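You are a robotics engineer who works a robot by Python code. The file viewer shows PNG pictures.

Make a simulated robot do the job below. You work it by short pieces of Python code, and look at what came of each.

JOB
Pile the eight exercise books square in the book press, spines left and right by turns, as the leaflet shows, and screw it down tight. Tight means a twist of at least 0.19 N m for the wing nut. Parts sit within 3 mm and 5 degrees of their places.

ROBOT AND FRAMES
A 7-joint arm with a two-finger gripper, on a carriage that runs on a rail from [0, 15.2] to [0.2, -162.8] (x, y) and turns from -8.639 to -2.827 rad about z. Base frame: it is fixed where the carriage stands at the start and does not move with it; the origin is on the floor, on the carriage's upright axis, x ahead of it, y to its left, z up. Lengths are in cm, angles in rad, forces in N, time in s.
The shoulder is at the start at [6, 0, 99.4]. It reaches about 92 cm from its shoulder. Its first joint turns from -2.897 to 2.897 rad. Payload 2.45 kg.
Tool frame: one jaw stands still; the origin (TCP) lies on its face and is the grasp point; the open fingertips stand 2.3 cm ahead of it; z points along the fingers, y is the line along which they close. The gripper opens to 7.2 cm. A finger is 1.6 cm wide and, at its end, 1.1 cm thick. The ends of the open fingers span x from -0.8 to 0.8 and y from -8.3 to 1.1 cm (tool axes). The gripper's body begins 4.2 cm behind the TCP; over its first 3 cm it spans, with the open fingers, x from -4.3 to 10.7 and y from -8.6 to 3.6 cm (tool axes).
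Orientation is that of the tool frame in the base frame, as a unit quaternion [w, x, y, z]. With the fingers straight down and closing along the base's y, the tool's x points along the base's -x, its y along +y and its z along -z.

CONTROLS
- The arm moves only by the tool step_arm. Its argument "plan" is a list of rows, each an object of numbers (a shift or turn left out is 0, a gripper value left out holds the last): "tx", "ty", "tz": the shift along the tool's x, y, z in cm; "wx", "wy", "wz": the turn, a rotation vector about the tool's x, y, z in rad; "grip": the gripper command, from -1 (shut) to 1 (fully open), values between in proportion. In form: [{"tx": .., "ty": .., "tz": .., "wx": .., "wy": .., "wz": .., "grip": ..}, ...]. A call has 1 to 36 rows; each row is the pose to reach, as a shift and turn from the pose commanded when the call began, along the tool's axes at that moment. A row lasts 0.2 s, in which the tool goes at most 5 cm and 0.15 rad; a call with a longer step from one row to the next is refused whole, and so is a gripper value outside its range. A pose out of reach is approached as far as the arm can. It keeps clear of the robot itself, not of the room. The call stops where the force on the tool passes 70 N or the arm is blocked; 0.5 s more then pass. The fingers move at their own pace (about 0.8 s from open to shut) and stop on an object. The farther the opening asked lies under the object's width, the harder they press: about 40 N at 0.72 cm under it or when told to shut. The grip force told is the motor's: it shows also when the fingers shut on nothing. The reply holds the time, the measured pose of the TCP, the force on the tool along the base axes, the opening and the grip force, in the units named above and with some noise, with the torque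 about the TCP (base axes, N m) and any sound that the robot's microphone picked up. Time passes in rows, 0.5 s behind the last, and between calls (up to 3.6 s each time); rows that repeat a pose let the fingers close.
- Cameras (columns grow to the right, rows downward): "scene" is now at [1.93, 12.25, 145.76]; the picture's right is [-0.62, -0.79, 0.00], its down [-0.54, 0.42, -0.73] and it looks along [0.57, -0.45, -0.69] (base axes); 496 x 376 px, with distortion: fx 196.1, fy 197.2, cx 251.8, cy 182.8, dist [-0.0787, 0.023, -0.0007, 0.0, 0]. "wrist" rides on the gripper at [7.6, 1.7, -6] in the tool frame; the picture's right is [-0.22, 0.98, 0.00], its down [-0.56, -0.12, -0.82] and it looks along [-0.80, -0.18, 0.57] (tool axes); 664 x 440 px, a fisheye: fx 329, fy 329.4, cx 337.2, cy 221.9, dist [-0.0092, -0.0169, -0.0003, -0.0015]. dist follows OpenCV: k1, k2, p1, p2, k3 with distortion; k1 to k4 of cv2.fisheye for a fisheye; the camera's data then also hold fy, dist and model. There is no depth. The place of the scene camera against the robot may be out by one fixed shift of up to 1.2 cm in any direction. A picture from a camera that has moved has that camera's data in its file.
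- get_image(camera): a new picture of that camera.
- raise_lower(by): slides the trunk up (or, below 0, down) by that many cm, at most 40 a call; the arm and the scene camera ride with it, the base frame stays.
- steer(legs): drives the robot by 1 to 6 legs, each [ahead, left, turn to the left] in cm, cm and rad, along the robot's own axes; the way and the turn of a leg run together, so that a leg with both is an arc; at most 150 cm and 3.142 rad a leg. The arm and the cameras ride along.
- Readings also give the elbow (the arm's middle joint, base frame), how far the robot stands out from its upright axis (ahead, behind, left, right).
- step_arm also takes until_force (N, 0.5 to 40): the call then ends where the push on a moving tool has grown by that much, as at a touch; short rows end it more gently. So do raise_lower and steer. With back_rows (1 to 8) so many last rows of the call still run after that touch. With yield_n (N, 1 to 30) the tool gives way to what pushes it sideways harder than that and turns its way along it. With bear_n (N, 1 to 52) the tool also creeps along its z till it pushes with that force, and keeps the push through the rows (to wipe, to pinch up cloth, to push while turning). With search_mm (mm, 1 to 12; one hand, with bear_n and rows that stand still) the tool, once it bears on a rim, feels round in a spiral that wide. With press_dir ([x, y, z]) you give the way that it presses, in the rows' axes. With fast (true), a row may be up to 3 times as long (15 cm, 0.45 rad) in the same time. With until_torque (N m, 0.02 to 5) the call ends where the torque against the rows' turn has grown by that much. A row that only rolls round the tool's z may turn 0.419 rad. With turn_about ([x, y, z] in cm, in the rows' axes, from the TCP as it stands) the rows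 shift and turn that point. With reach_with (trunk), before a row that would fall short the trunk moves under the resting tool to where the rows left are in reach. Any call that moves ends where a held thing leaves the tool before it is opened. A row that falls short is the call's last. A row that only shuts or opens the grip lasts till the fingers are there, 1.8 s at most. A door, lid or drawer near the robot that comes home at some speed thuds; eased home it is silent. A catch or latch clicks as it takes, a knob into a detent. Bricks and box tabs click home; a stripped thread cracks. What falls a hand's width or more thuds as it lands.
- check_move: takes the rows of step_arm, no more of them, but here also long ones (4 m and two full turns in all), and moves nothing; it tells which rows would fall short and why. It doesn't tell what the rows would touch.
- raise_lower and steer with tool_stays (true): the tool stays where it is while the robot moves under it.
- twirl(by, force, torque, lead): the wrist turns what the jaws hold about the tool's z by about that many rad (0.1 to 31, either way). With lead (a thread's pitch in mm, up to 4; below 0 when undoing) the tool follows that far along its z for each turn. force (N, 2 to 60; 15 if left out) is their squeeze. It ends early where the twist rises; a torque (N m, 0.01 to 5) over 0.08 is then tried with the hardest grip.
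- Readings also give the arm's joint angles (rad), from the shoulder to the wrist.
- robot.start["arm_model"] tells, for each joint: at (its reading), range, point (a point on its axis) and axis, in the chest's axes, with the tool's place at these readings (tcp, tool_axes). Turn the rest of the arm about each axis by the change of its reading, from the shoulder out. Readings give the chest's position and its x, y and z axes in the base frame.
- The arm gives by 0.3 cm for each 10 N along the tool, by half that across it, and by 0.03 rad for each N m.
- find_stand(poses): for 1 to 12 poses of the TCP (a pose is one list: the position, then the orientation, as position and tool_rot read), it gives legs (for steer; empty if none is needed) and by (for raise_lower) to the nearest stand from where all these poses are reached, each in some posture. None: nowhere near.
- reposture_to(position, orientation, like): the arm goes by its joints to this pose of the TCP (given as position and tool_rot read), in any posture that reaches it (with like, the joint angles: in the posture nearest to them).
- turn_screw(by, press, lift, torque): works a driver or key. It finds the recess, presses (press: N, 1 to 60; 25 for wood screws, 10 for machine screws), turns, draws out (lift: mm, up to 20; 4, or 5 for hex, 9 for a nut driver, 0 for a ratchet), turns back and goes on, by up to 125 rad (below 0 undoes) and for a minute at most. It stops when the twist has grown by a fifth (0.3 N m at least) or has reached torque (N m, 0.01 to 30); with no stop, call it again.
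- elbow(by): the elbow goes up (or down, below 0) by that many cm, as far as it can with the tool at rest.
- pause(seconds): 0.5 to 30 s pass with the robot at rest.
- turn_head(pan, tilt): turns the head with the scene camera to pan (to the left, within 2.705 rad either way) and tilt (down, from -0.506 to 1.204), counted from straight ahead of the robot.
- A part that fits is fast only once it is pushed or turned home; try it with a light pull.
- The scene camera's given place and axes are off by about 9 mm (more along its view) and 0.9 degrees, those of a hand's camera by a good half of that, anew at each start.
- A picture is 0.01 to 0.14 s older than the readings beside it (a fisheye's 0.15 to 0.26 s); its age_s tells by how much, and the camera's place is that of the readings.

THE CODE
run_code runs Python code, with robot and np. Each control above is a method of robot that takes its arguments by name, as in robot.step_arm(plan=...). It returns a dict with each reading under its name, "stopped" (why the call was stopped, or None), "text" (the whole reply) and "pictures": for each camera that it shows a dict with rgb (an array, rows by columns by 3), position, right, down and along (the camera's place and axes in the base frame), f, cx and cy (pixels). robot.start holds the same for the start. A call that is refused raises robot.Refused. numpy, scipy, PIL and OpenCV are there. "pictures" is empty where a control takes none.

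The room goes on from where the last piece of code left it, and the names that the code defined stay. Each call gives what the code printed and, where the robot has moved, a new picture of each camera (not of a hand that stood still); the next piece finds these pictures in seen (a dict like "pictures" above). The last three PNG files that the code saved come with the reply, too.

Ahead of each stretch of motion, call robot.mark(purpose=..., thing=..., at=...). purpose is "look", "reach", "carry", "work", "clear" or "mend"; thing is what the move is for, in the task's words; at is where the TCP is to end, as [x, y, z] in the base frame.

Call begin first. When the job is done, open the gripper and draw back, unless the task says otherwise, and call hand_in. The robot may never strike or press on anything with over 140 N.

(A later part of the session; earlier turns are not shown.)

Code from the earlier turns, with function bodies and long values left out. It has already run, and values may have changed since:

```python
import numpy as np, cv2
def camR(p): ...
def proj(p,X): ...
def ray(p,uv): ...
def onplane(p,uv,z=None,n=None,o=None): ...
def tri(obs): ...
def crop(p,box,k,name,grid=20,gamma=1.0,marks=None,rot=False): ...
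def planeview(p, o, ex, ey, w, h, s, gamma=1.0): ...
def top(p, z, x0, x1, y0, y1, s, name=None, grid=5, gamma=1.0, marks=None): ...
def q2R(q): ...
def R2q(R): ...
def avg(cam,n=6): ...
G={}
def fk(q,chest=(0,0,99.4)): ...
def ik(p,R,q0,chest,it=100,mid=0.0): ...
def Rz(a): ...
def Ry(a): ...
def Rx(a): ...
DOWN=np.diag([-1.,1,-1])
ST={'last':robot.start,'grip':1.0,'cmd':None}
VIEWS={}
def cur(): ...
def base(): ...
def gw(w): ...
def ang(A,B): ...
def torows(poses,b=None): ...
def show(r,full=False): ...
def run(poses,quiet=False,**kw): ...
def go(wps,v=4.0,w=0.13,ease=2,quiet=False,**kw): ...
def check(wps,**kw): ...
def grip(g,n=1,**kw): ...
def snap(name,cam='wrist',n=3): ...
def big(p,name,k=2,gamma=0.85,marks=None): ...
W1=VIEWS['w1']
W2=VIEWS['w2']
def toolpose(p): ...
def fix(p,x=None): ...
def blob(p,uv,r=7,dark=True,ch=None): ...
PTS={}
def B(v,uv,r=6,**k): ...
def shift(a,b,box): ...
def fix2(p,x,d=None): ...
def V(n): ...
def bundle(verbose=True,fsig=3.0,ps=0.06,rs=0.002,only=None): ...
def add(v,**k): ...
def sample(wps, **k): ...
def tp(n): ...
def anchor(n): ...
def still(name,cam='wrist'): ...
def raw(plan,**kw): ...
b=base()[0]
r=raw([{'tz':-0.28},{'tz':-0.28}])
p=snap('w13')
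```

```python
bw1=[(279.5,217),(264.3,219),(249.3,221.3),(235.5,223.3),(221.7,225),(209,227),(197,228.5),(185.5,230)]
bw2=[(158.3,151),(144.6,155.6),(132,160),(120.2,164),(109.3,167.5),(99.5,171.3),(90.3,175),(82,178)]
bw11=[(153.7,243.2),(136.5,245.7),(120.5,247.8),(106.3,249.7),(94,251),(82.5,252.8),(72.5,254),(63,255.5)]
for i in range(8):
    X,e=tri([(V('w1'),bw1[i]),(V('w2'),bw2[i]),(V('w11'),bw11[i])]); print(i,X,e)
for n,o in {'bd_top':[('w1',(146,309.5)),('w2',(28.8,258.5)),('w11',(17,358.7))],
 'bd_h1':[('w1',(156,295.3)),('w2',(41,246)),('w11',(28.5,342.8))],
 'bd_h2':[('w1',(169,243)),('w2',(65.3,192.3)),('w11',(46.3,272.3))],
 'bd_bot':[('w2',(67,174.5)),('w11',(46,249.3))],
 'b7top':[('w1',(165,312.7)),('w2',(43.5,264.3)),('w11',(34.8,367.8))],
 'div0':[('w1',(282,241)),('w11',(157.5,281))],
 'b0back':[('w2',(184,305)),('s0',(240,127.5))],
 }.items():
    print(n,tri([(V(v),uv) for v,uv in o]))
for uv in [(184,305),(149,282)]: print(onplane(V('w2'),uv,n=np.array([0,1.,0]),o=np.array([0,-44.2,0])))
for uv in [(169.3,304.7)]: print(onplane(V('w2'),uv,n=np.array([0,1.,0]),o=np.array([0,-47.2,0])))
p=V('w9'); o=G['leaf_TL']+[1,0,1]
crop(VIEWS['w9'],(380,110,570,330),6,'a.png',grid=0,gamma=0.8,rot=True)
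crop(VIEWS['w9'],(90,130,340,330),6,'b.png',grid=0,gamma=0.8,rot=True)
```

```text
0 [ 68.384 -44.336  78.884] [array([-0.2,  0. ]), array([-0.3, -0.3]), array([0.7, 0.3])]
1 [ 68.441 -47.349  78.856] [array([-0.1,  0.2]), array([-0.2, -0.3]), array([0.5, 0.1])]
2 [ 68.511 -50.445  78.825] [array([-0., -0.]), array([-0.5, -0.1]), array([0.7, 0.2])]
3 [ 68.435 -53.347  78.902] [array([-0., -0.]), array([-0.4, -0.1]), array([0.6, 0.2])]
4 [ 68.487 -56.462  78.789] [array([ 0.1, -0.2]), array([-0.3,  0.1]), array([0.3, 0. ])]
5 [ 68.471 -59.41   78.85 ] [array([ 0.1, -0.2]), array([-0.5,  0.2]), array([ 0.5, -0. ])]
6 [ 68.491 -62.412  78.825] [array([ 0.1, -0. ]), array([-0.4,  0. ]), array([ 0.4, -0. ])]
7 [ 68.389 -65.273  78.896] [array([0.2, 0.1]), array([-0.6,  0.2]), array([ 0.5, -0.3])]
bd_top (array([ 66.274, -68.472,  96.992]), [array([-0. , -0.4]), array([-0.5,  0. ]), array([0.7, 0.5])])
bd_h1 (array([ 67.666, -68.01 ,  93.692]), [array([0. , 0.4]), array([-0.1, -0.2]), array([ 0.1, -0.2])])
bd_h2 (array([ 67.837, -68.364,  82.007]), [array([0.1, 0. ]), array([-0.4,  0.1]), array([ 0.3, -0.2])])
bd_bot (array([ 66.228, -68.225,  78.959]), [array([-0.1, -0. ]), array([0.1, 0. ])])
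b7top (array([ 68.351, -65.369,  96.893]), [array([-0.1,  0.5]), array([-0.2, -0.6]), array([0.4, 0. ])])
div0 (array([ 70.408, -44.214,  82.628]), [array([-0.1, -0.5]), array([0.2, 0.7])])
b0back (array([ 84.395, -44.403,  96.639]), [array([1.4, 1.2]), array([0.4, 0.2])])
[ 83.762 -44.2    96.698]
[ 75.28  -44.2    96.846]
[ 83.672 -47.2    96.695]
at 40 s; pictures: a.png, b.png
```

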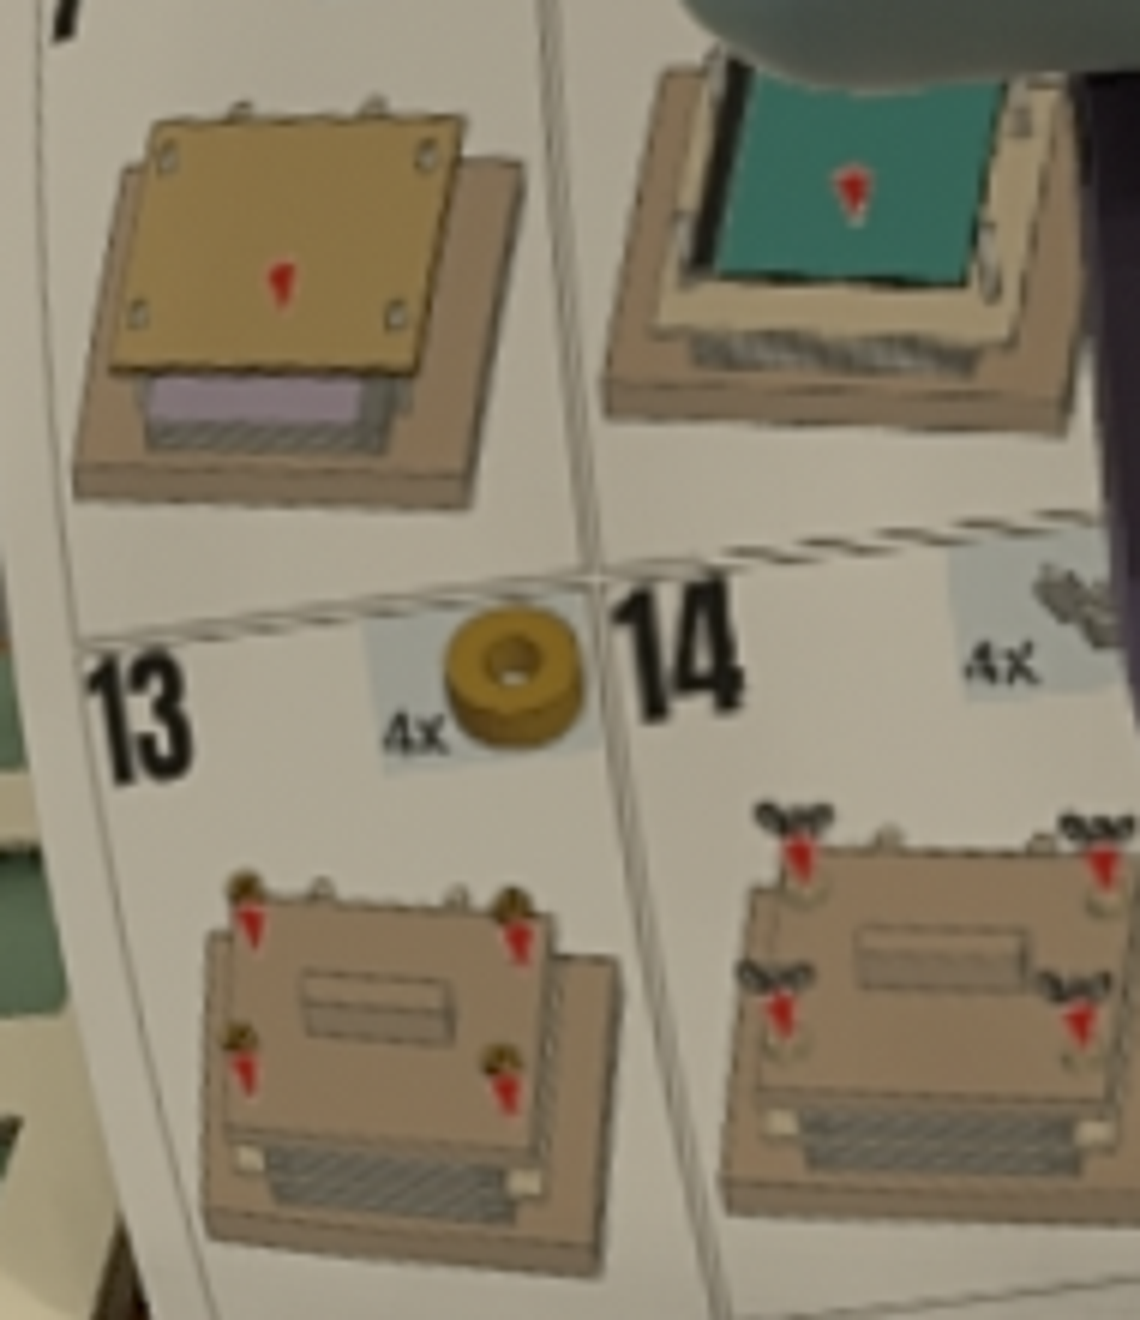

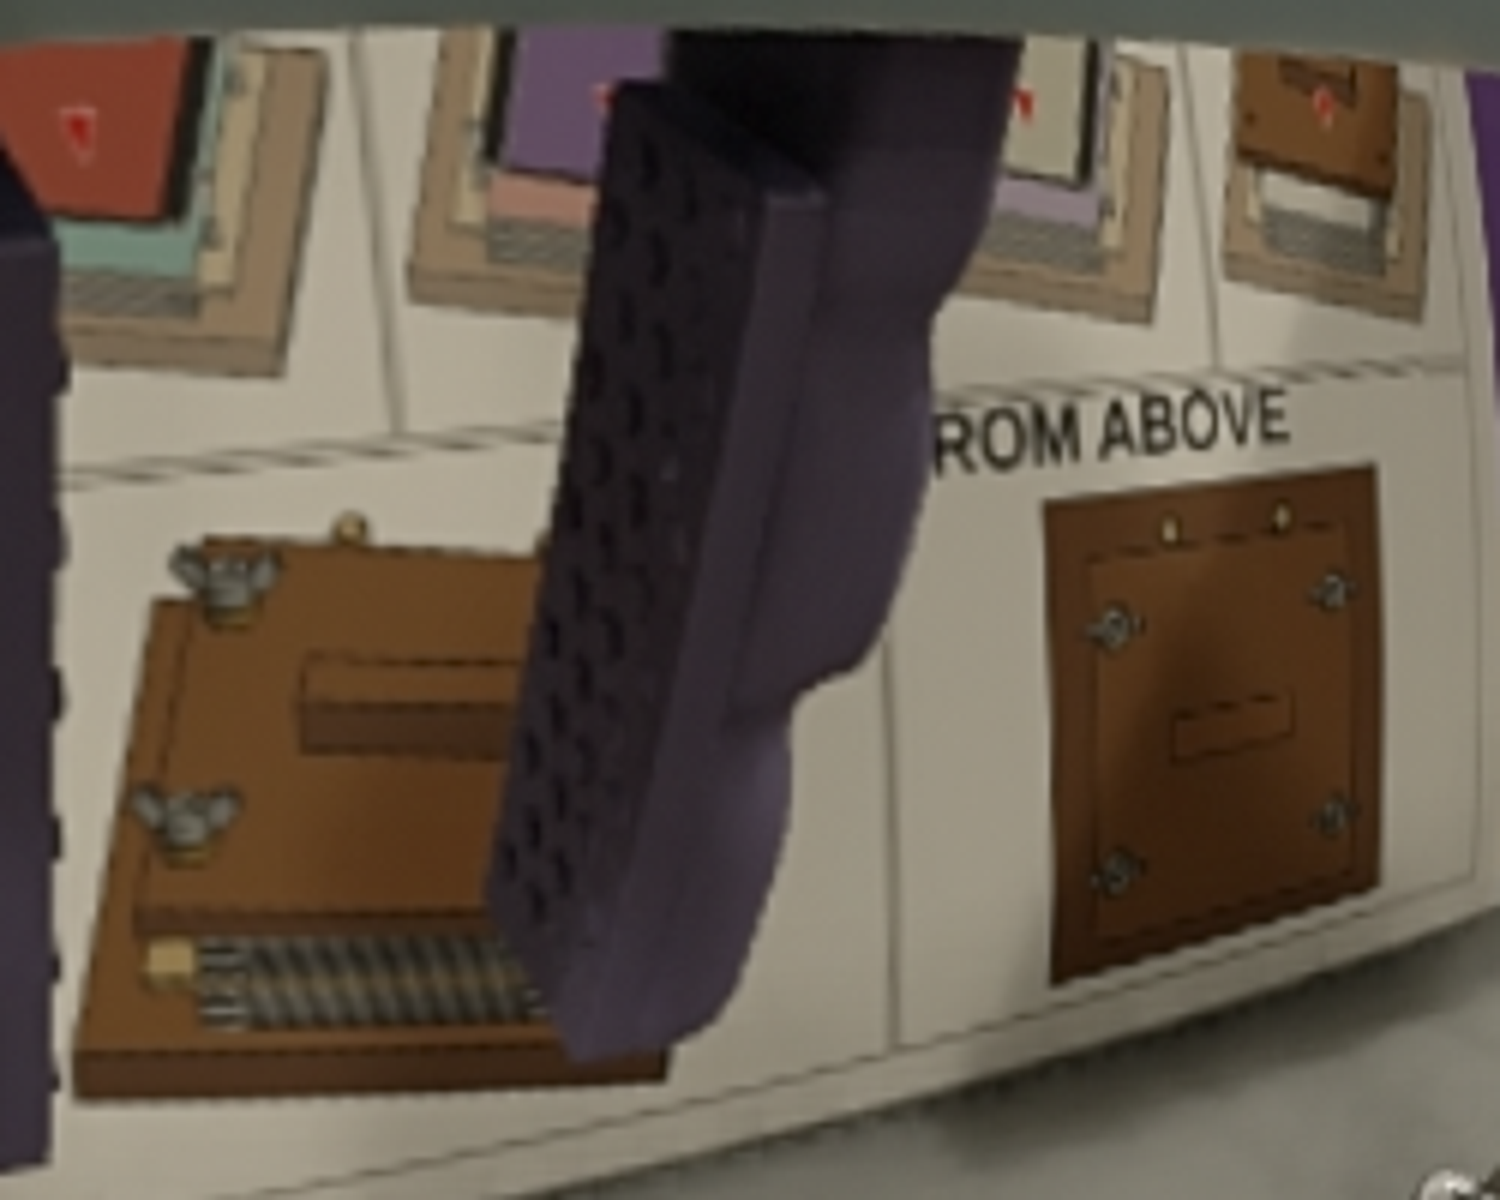

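```python
studs=np.array([PTS[k] for k in ['stud_FL','stud_FR','stud_BL','stud_BR']]); C=studs.mean(0)
ex=(studs[2]+studs[3]-studs[0]-studs[1]); ey=(studs[0]+studs[2]-studs[1]-studs[3])
print(C,np.linalg.norm(ex)/2,np.linalg.norm(ey)/2,np.degrees(np.arctan2(ex[1],ex[0])),np.degrees(np.arctan2(-ey[0],ey[1])))
print('base front',onplane(V('w0'),np.array([(607.7,114.3),(460,115.3)]),80.8), 'bottom',onplane(V('w0'),np.array([(599,103),(454.5,102.3)]),78.0))
print('table edge',onplane(V('w0'),np.array([(540,80),(480,80.5),(430,83.5)]),78.0))
for z in (75,80,82): print('platform',z,onplane(V('s0'),np.array([(188,345),(250,290),(350,353)]),z))
HL=np.array([[0,0,1.],[1,0,0],[0,1,0]]); HR=np.array([[0,0,1.],[-1,0,0],[0,-1,0]])
print(np.linalg.det(HL),np.linalg.det(HR))
def track(poses,q,chest):
    out=[]
    for p,R,g in poses:
        q,e=ik(p,R,q,chest); out.append(np.r_[q,e])
    return np.array(out)
for cy,cz in [(-54,109.4),(-54,99.4),(-50,105)]:
    ch=(0,cy,cz); print('---',ch)
    q,e=ik(np.array([76,-47.5,100]),DOWN,[0,0.9,0.2,0.8,-0.6,1.3,0],ch); print('rack0',q,e)
    q2,e=ik(np.array([76,-68.3,100]),DOWN,q,ch); print('rack8',q2,e)
    for H in (HL,HR):
        ps=sample([((58,-47.5,104),DOWN),((28,-16,92),H),((30,-16,81.4),H)],start=(np.array([76,-47.5,100]),DOWN))
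        T=track(ps,q,ch); print(T[-1],T[:,:7].min(0),T[:,:7].max(0),T[:,7].max(),fk(T[-1][:7],ch)[2][3])
```

```text
[ 42.916 -16.3    80.84 ] 11.614539552121261 16.58025049999861 -2.0501217884313565 -2.1456968008270247
base front [[ 32.813  -3.555  80.8  ]
 [ 32.023 -28.473  80.8  ]] bottom [[ 32.87   -3.468  78.   ]
 [ 31.986 -28.44   78.   ]]
table edge [[ 28.958 -15.986  78.   ]
 [ 28.796 -25.042  78.   ]
 [ 28.674 -31.689  78.   ]]
platform 75 [[ 18.402  21.64   75.   ]
 [ 19.922  -2.732  75.   ]
 [-12.502 -15.402  75.   ]]
platform 80 [[ 17.248  21.002  80.   ]
 [ 18.665  -1.711  80.   ]
 [-11.553 -13.519  80.   ]]
platform 82 [[ 16.787  20.747  82.   ]
 [ 18.162  -1.303  82.   ]
 [-11.173 -12.765  82.   ]]
1.0 1.0
--- (0, -54, 109.4)
rack0 [-0.022  1.124  0.217  0.744 -0.653  1.533 -0.274] 5.825616314991313e-06
rack8 [ 0.257  1.184  0.207  0.609 -0.682  1.626 -0.623] 9.765385687960961e-05
[-1.295  1.372  0.134  1.958  2.103 -2.166  2.478  0.   ] [-1.309  0.464  0.134  0.837 -0.637 -2.172 -0.238] [0.089 1.372 0.391 2.566 2.15  1.475 2.478] 0.06248960983655112 [ 16.523 -14.852 113.679]
[-1.783  1.438 -0.4    1.958 -1.89   1.359  1.385  0.   ] [-1.835  0.498 -0.445  0.837 -1.902  0.521 -0.238] [ 0.066  1.438  0.284  2.316 -0.51   1.475  1.605] 9.256997885611037e-05 [ -1.137 -13.91  111.273]
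--- (0, -54, 99.4)
rack0 [-0.057  1.101  0.162  0.477 -0.759  1.908 -0.483] 1.4857614990374884e-05
rack8 [ 0.212  1.253  0.207  0.138 -0.957  2.171 -0.943] 0.016730834072631533
[-1.294  1.118  0.143  2.138  2.105 -2.13   2.386  0.   ] [-1.296  0.226  0.143  0.625 -0.724 -2.137 -0.415] [0.087 1.118 0.514 2.566 2.146 1.805 2.386] 0.053931089718618826 [ 15.874 -17.152 113.766]
[-1.473  1.111 -0.064  2.138 -2.288  1.851  1.097  0.   ] [-1.507  0.313 -0.065  0.625 -2.288  0.845 -0.415] [ 0.057  1.111  0.28   2.32  -0.531  1.851  1.149] 9.257339123329834e-05 [  9.945 -16.139 113.982]
--- (0, -50, 105)
rack0 [ 0.028  1.081  0.207  0.698 -0.68   1.645 -0.387] 4.874998664562417e-06
rack8 [ 0.269  1.298  0.141  0.212 -0.797  1.999 -0.901] 0.004015005018375527
[-1.201  1.284  0.209  2.16   2.19  -2.339  2.668  0.   ] [-1.206  0.366  0.209  0.796 -0.66  -2.346 -0.349] [0.267 1.284 0.732 2.566 2.244 1.582 2.668] 0.23116734623149354 [ 19.709 -12.427 112.872]
[-1.595  1.283 -0.204  2.16  -2.167  1.671  1.373  0.   ] [-1.638  0.38  -0.221  0.796 -2.167  0.605 -0.349] [ 0.14   1.283  0.286  2.437 -0.511  1.671  1.486] 9.939592952564778e-05 [  5.813 -10.013 112.912]
at 40 s; pictures: none, as the robot has not moved
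```

```python
robot.mark(purpose='clear',thing='right stop peg',at=[52.8,-20,97.2])
r=raw([{'grip':gw(2.2)},{'ty':0.25,'tz':-0.2}])
r=robot.raise_lower(by=10); ST['last']=r; ST['cmd']=None; show(r,True)
p=still('w14'); big(p,'a.png',marks=proj(V('w14'),list(PTS.values())))
robot.mark(purpose='reach',thing='first red exercise book',at=[76,-47.2,97])
r=robot.steer(legs=[[0,-55,0]],tool_stays=True); ST['last']=r; ST['cmd']=None; show(r,True)
p=still('w15'); big(p,'b.png',marks=proj(V('w15'),list(PTS.values())))
```

```text
t 41.4 p [52.87, -20.09, 87.45] q [0.0, 0.008, 1.0, 0.003] F [0.1, -1.0, 0.0] T [0.01, -0.01, 0.01] w 2.24 gf 0.0 J [ 0.63  0.69  0.32  1.81 -0.52  0.8  -0.33]
  >> joints allow a turn about the tool's z of: [5.585, -2.967]
t: 43.2
position: [52.94, -20.03, 97.38]
tool_rot: [0.0, 0.008, 1.0, 0.003]
wrist_force: [0.5, 0.3, 0.0]
ft_torque: [0.01, 0.04, 0.03]
gripper_width: 2.24
gripper_force: 0.0
joint angles: [0.627, 0.689, 0.312, 1.812, -0.511, 0.805, -0.339]
elbow: [29.97, -15.9, 138.25]
trunk travel left (down, up): [-57.6, 1.4]
robot x, y, heading: [-0.09, 0.08, 0.001]
stands out: [58.6, 22.8, 36.2, 183.8]
chest position: [-0.03, 0.09, 109.23]
chest axes: [[1.0, 0.0, 0.0001], [0.0, 1.0, 0.0], [-0.0001, 0.0, 1.0]]
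head pan, tilt: [-0.665, 0.756]
t: 55.4
position: [52.84, -21.1, 97.45]
tool_rot: [-0.001, 0.006, 1.0, 0.004]
wrist_force: [-0.4, 0.5, -0.7]
ft_torque: [0.0, 0.0, 0.0]
gripper_width: 2.24
gripper_force: 0.1
joint angles: [-0.476, 0.822, 0.269, 1.508, -0.517, 0.984, 0.586]
elbow: [34.3, -40.44, 134.08]
trunk travel left (down, up): [-57.7, 1.3]
robot x, y, heading: [-0.39, -56.43, -0.001]
stands out: [59.1, 22.8, 92.5, 127.5]
chest position: [0.13, -56.32, 109.34]
chest axes: [[1.0, 0.0038, 0.0001], [-0.0038, 1.0, 0.0], [-0.0001, 0.0, 1.0]]
head pan, tilt: [-0.665, 0.756]
at 56 s; pictures: scene, wrist, a.png, b.png
```

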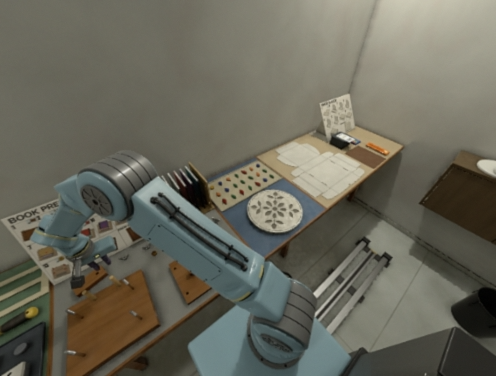

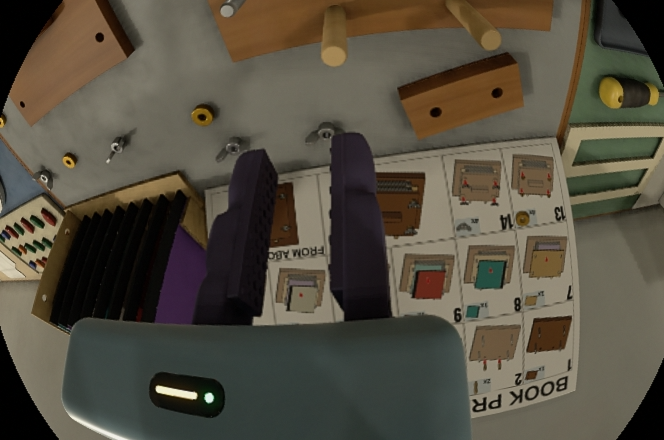

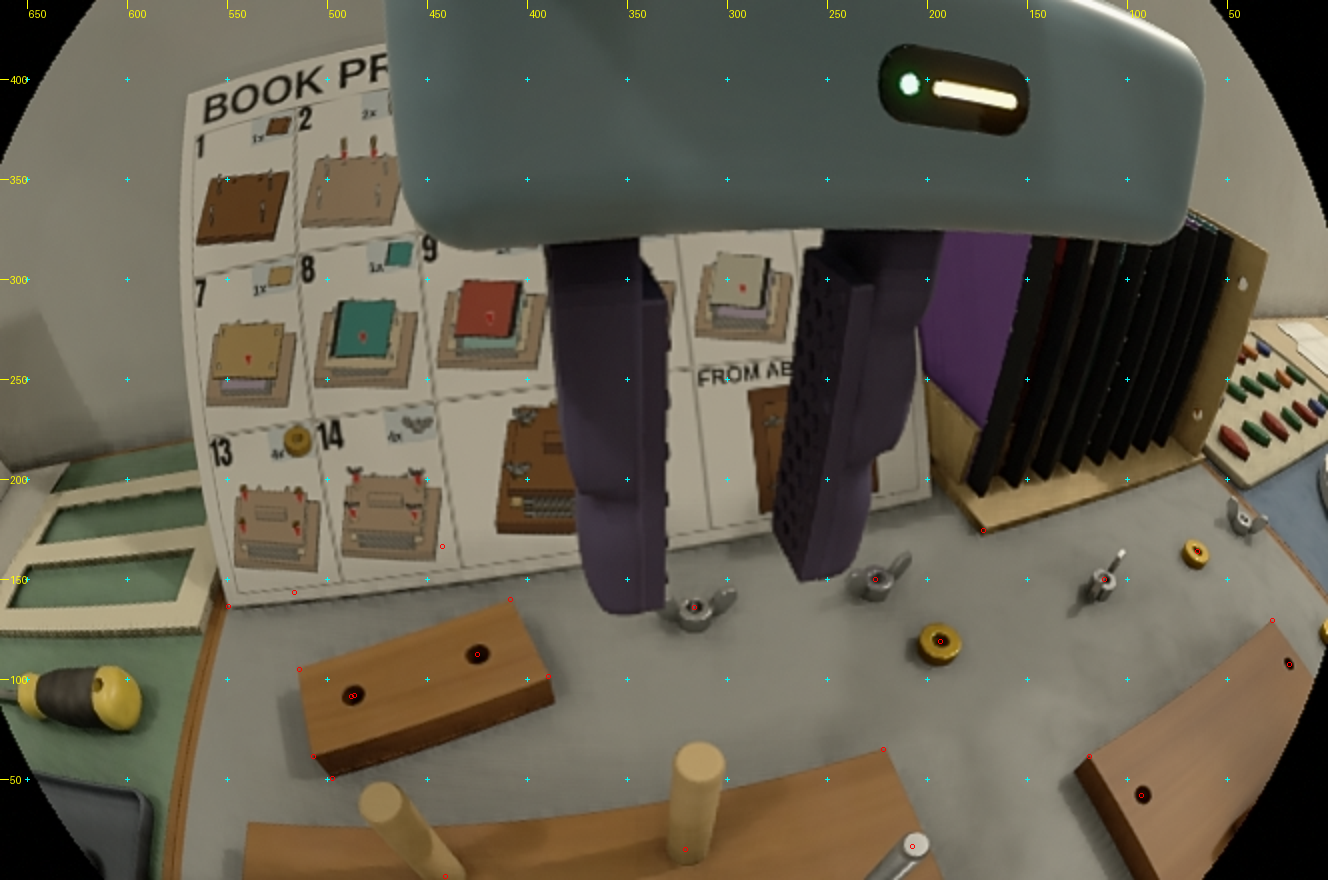

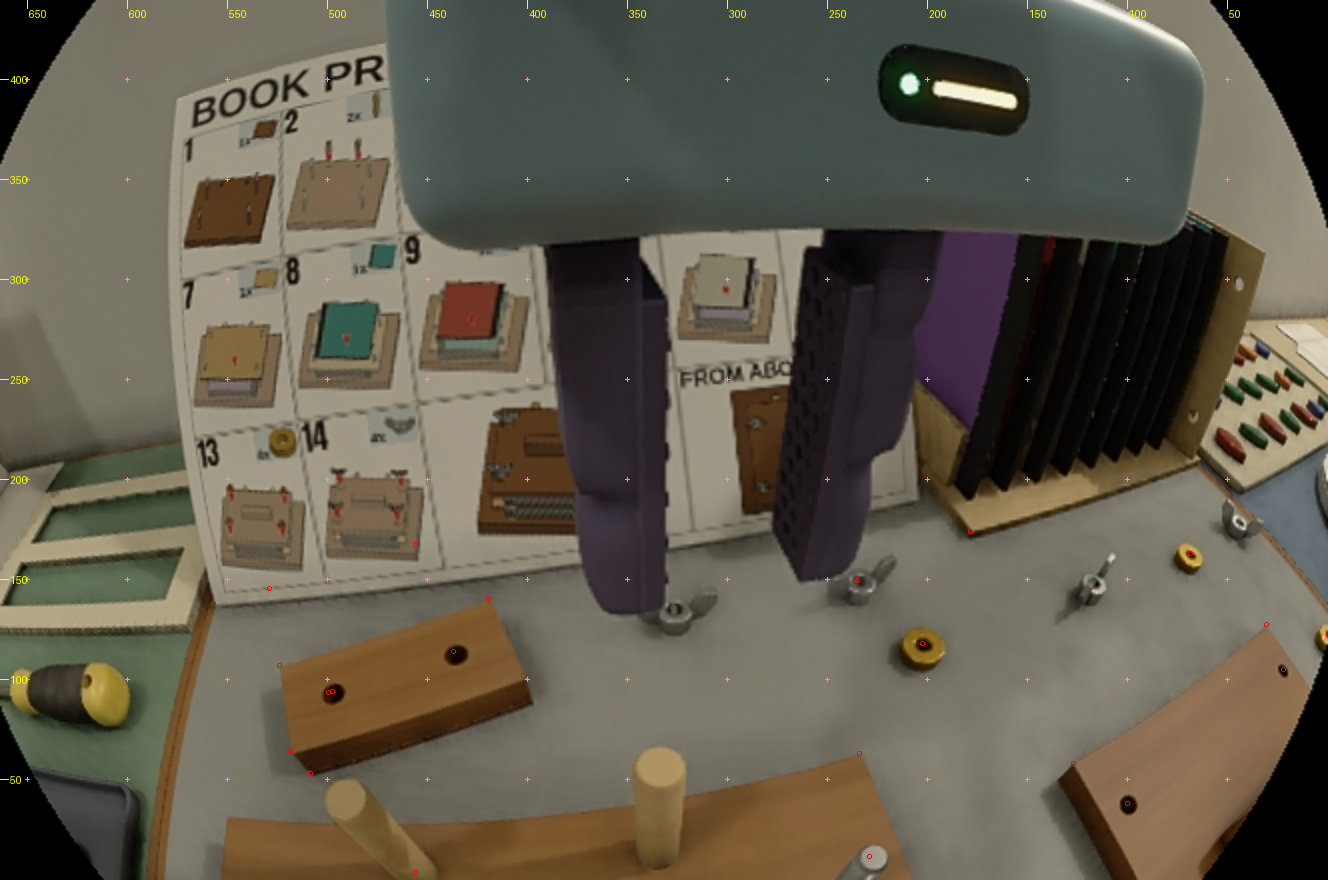

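```python
r=robot.turn_head(pan=0.1,tilt=0.95); ST['last']=r
r=go([((66,-43.5,105),DOWN,gw(1.5))],v=4)
p=still('w16'); big(p,'a.png',marks=proj(V('w16'),list(PTS.values())))
crop(p,(60,60,400,330),4.5,'b.png',grid=10,gamma=0.7,rot=True)
s=snap('s1','scene'); crop(s,(80,60,420,300),4,'c.png',grid=20,gamma=0.8)
```

```text
t 59.7 p [65.98, -43.4, 105.08] q [-0.001, 0.001, 1.0, 0.0] F [-1.0, -0.2, 0.1] T [-0.01, 0.02, 0.0] w 1.51 gf 0.1 J [-0.07  0.78  0.25  1.31 -0.55  1.26  0.  ]
  >> joints allow a turn about the tool's z of: [4.712, -3.316]
at 60 s; pictures: scene, wrist, a.png, b.png, c.png
```

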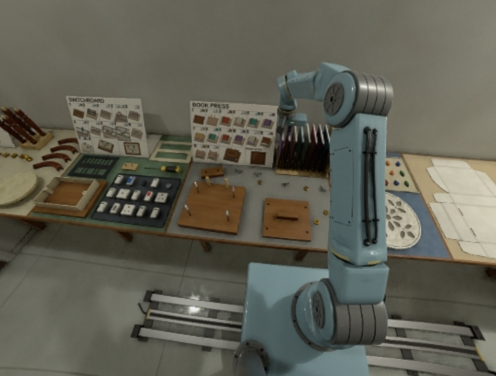

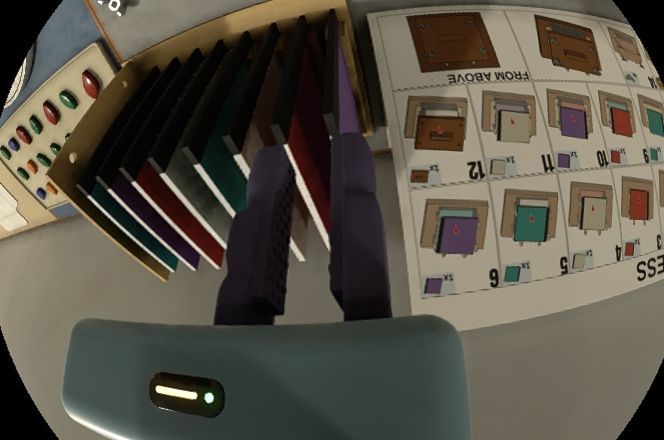

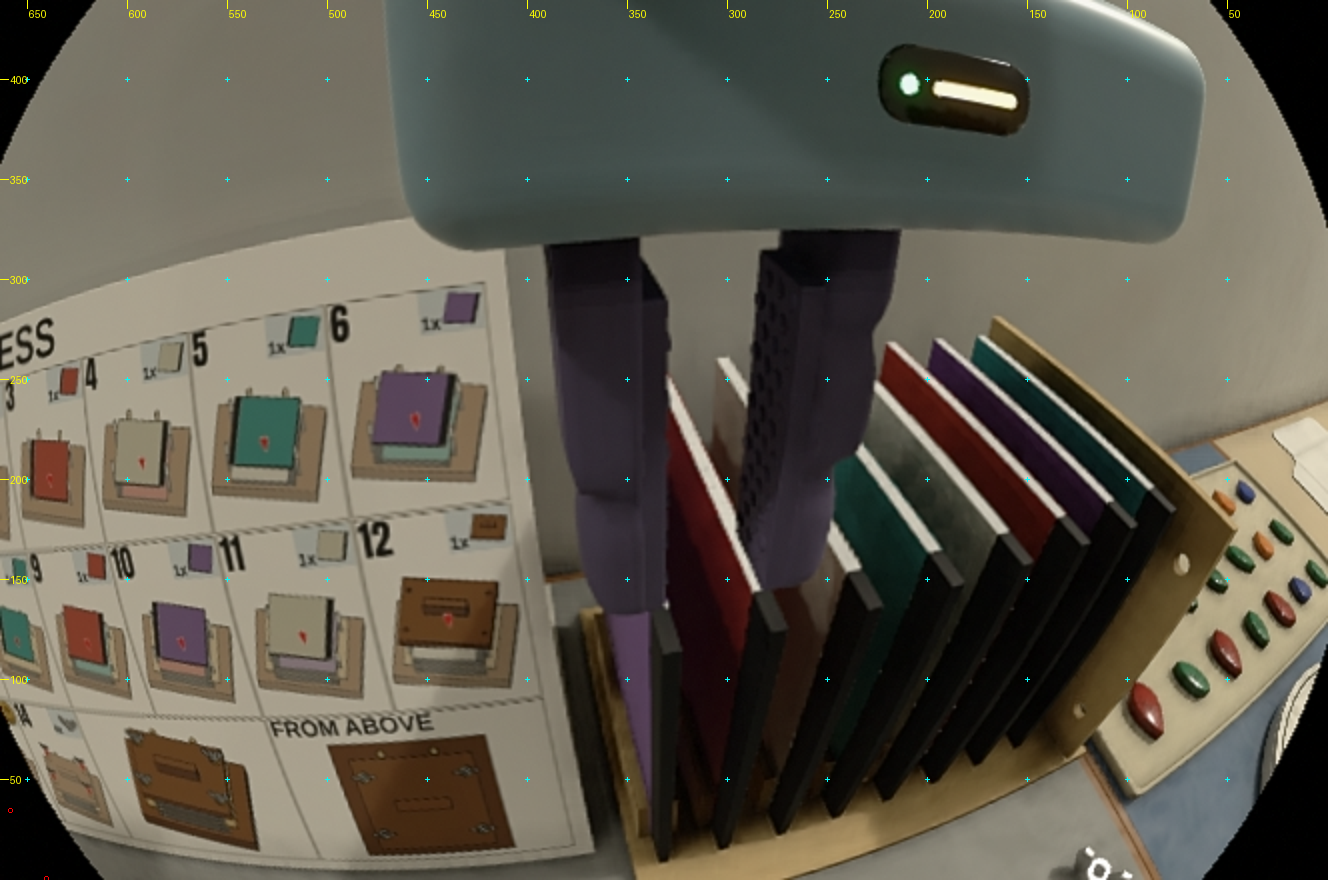

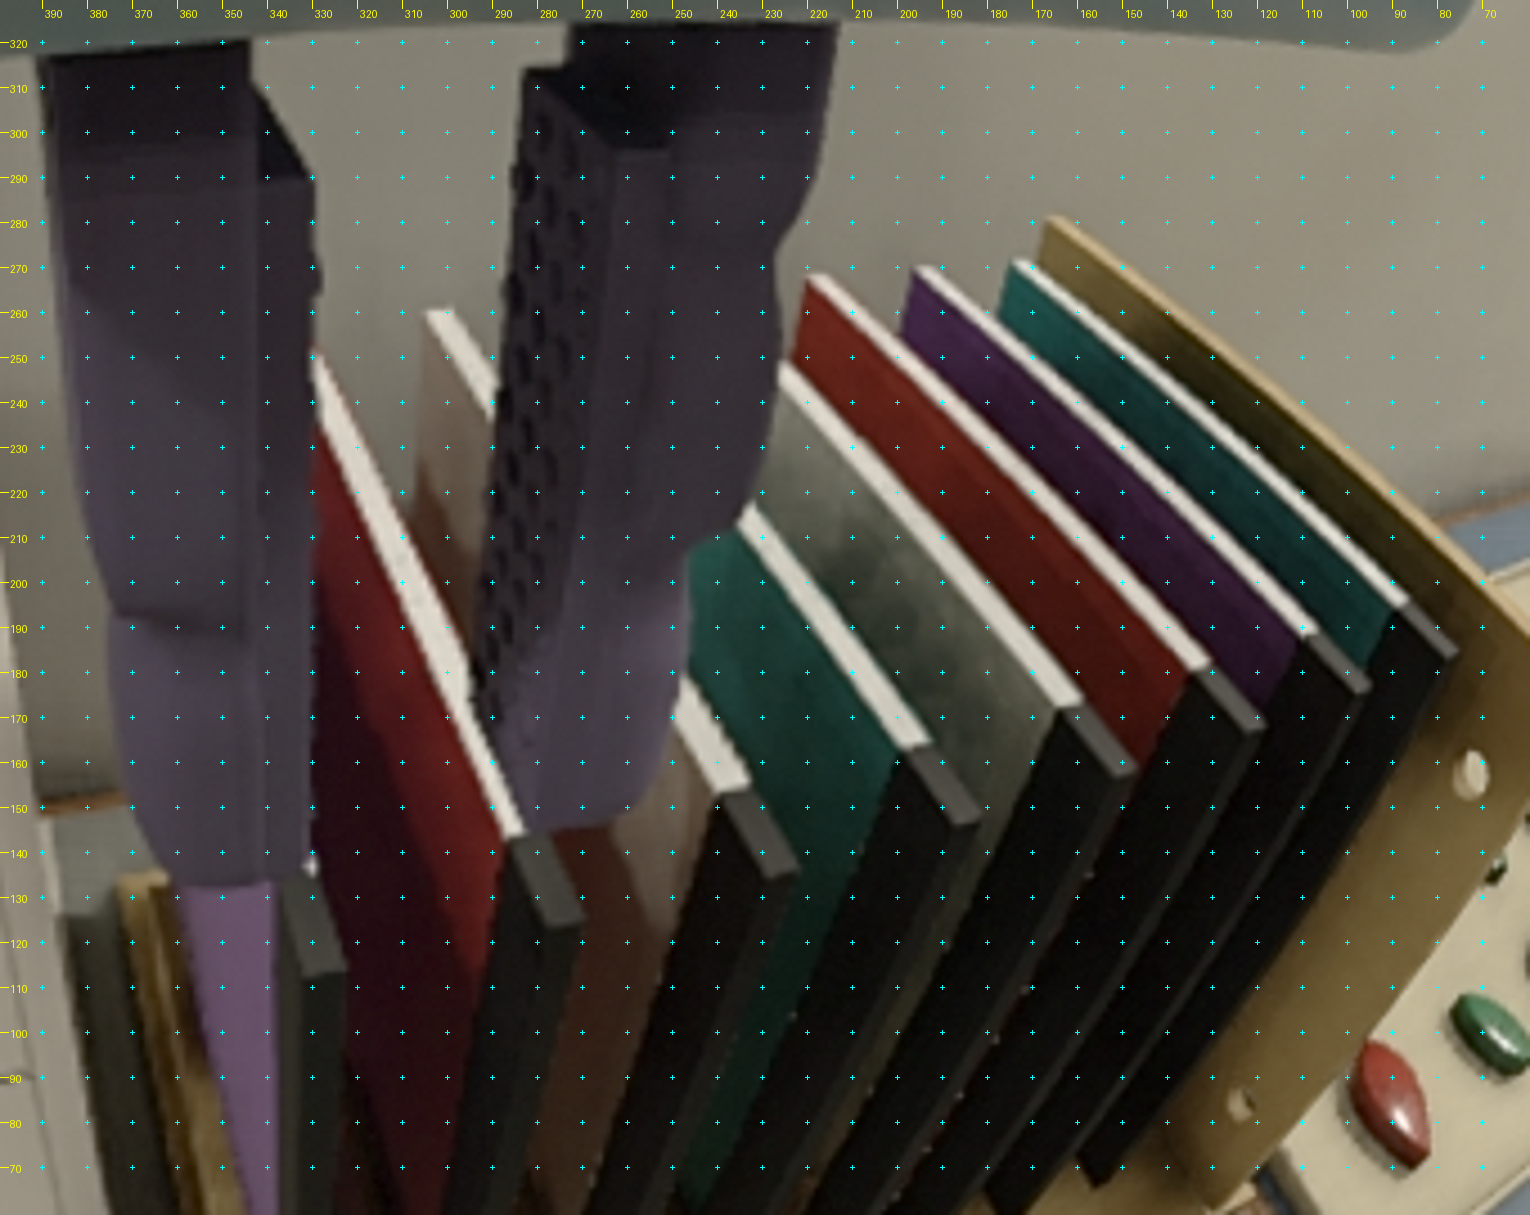

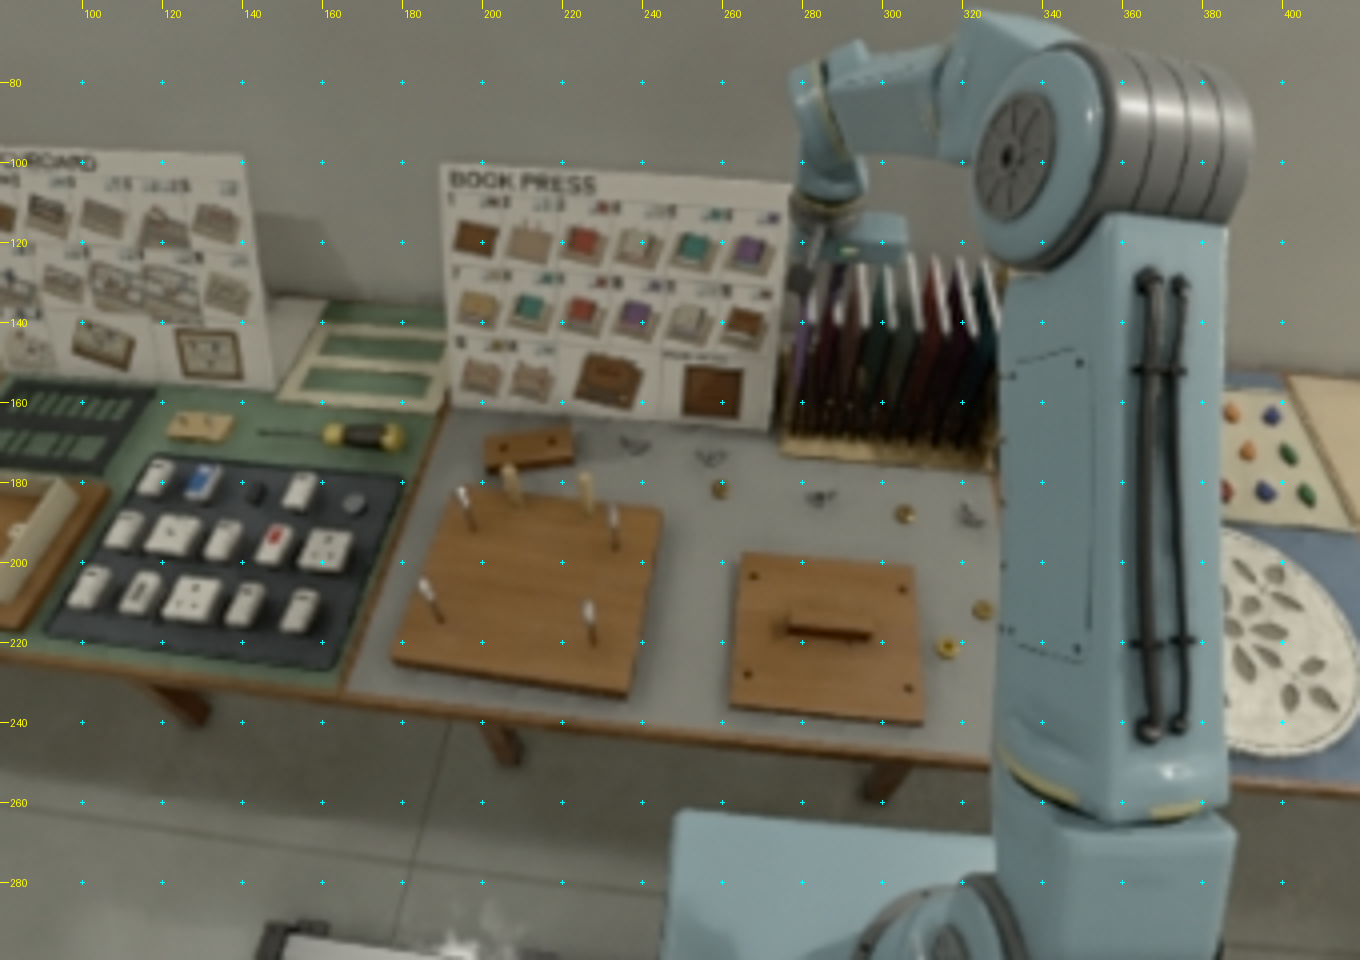

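```python
W16=VIEWS['w16']
crop(W16,(40,90,200,290),8,'a.png',grid=10,gamma=0.55,rot=True)
crop(W16,(90,0,350,150),6,'b.png',grid=10,gamma=0.5,rot=True)
crop(VIEWS['w15'],(20,130,220,340),6.5,'c.png',grid=10,gamma=0.5,rot=True)
```

```text
at 60 s; pictures: a.png, b.png, c.png
```

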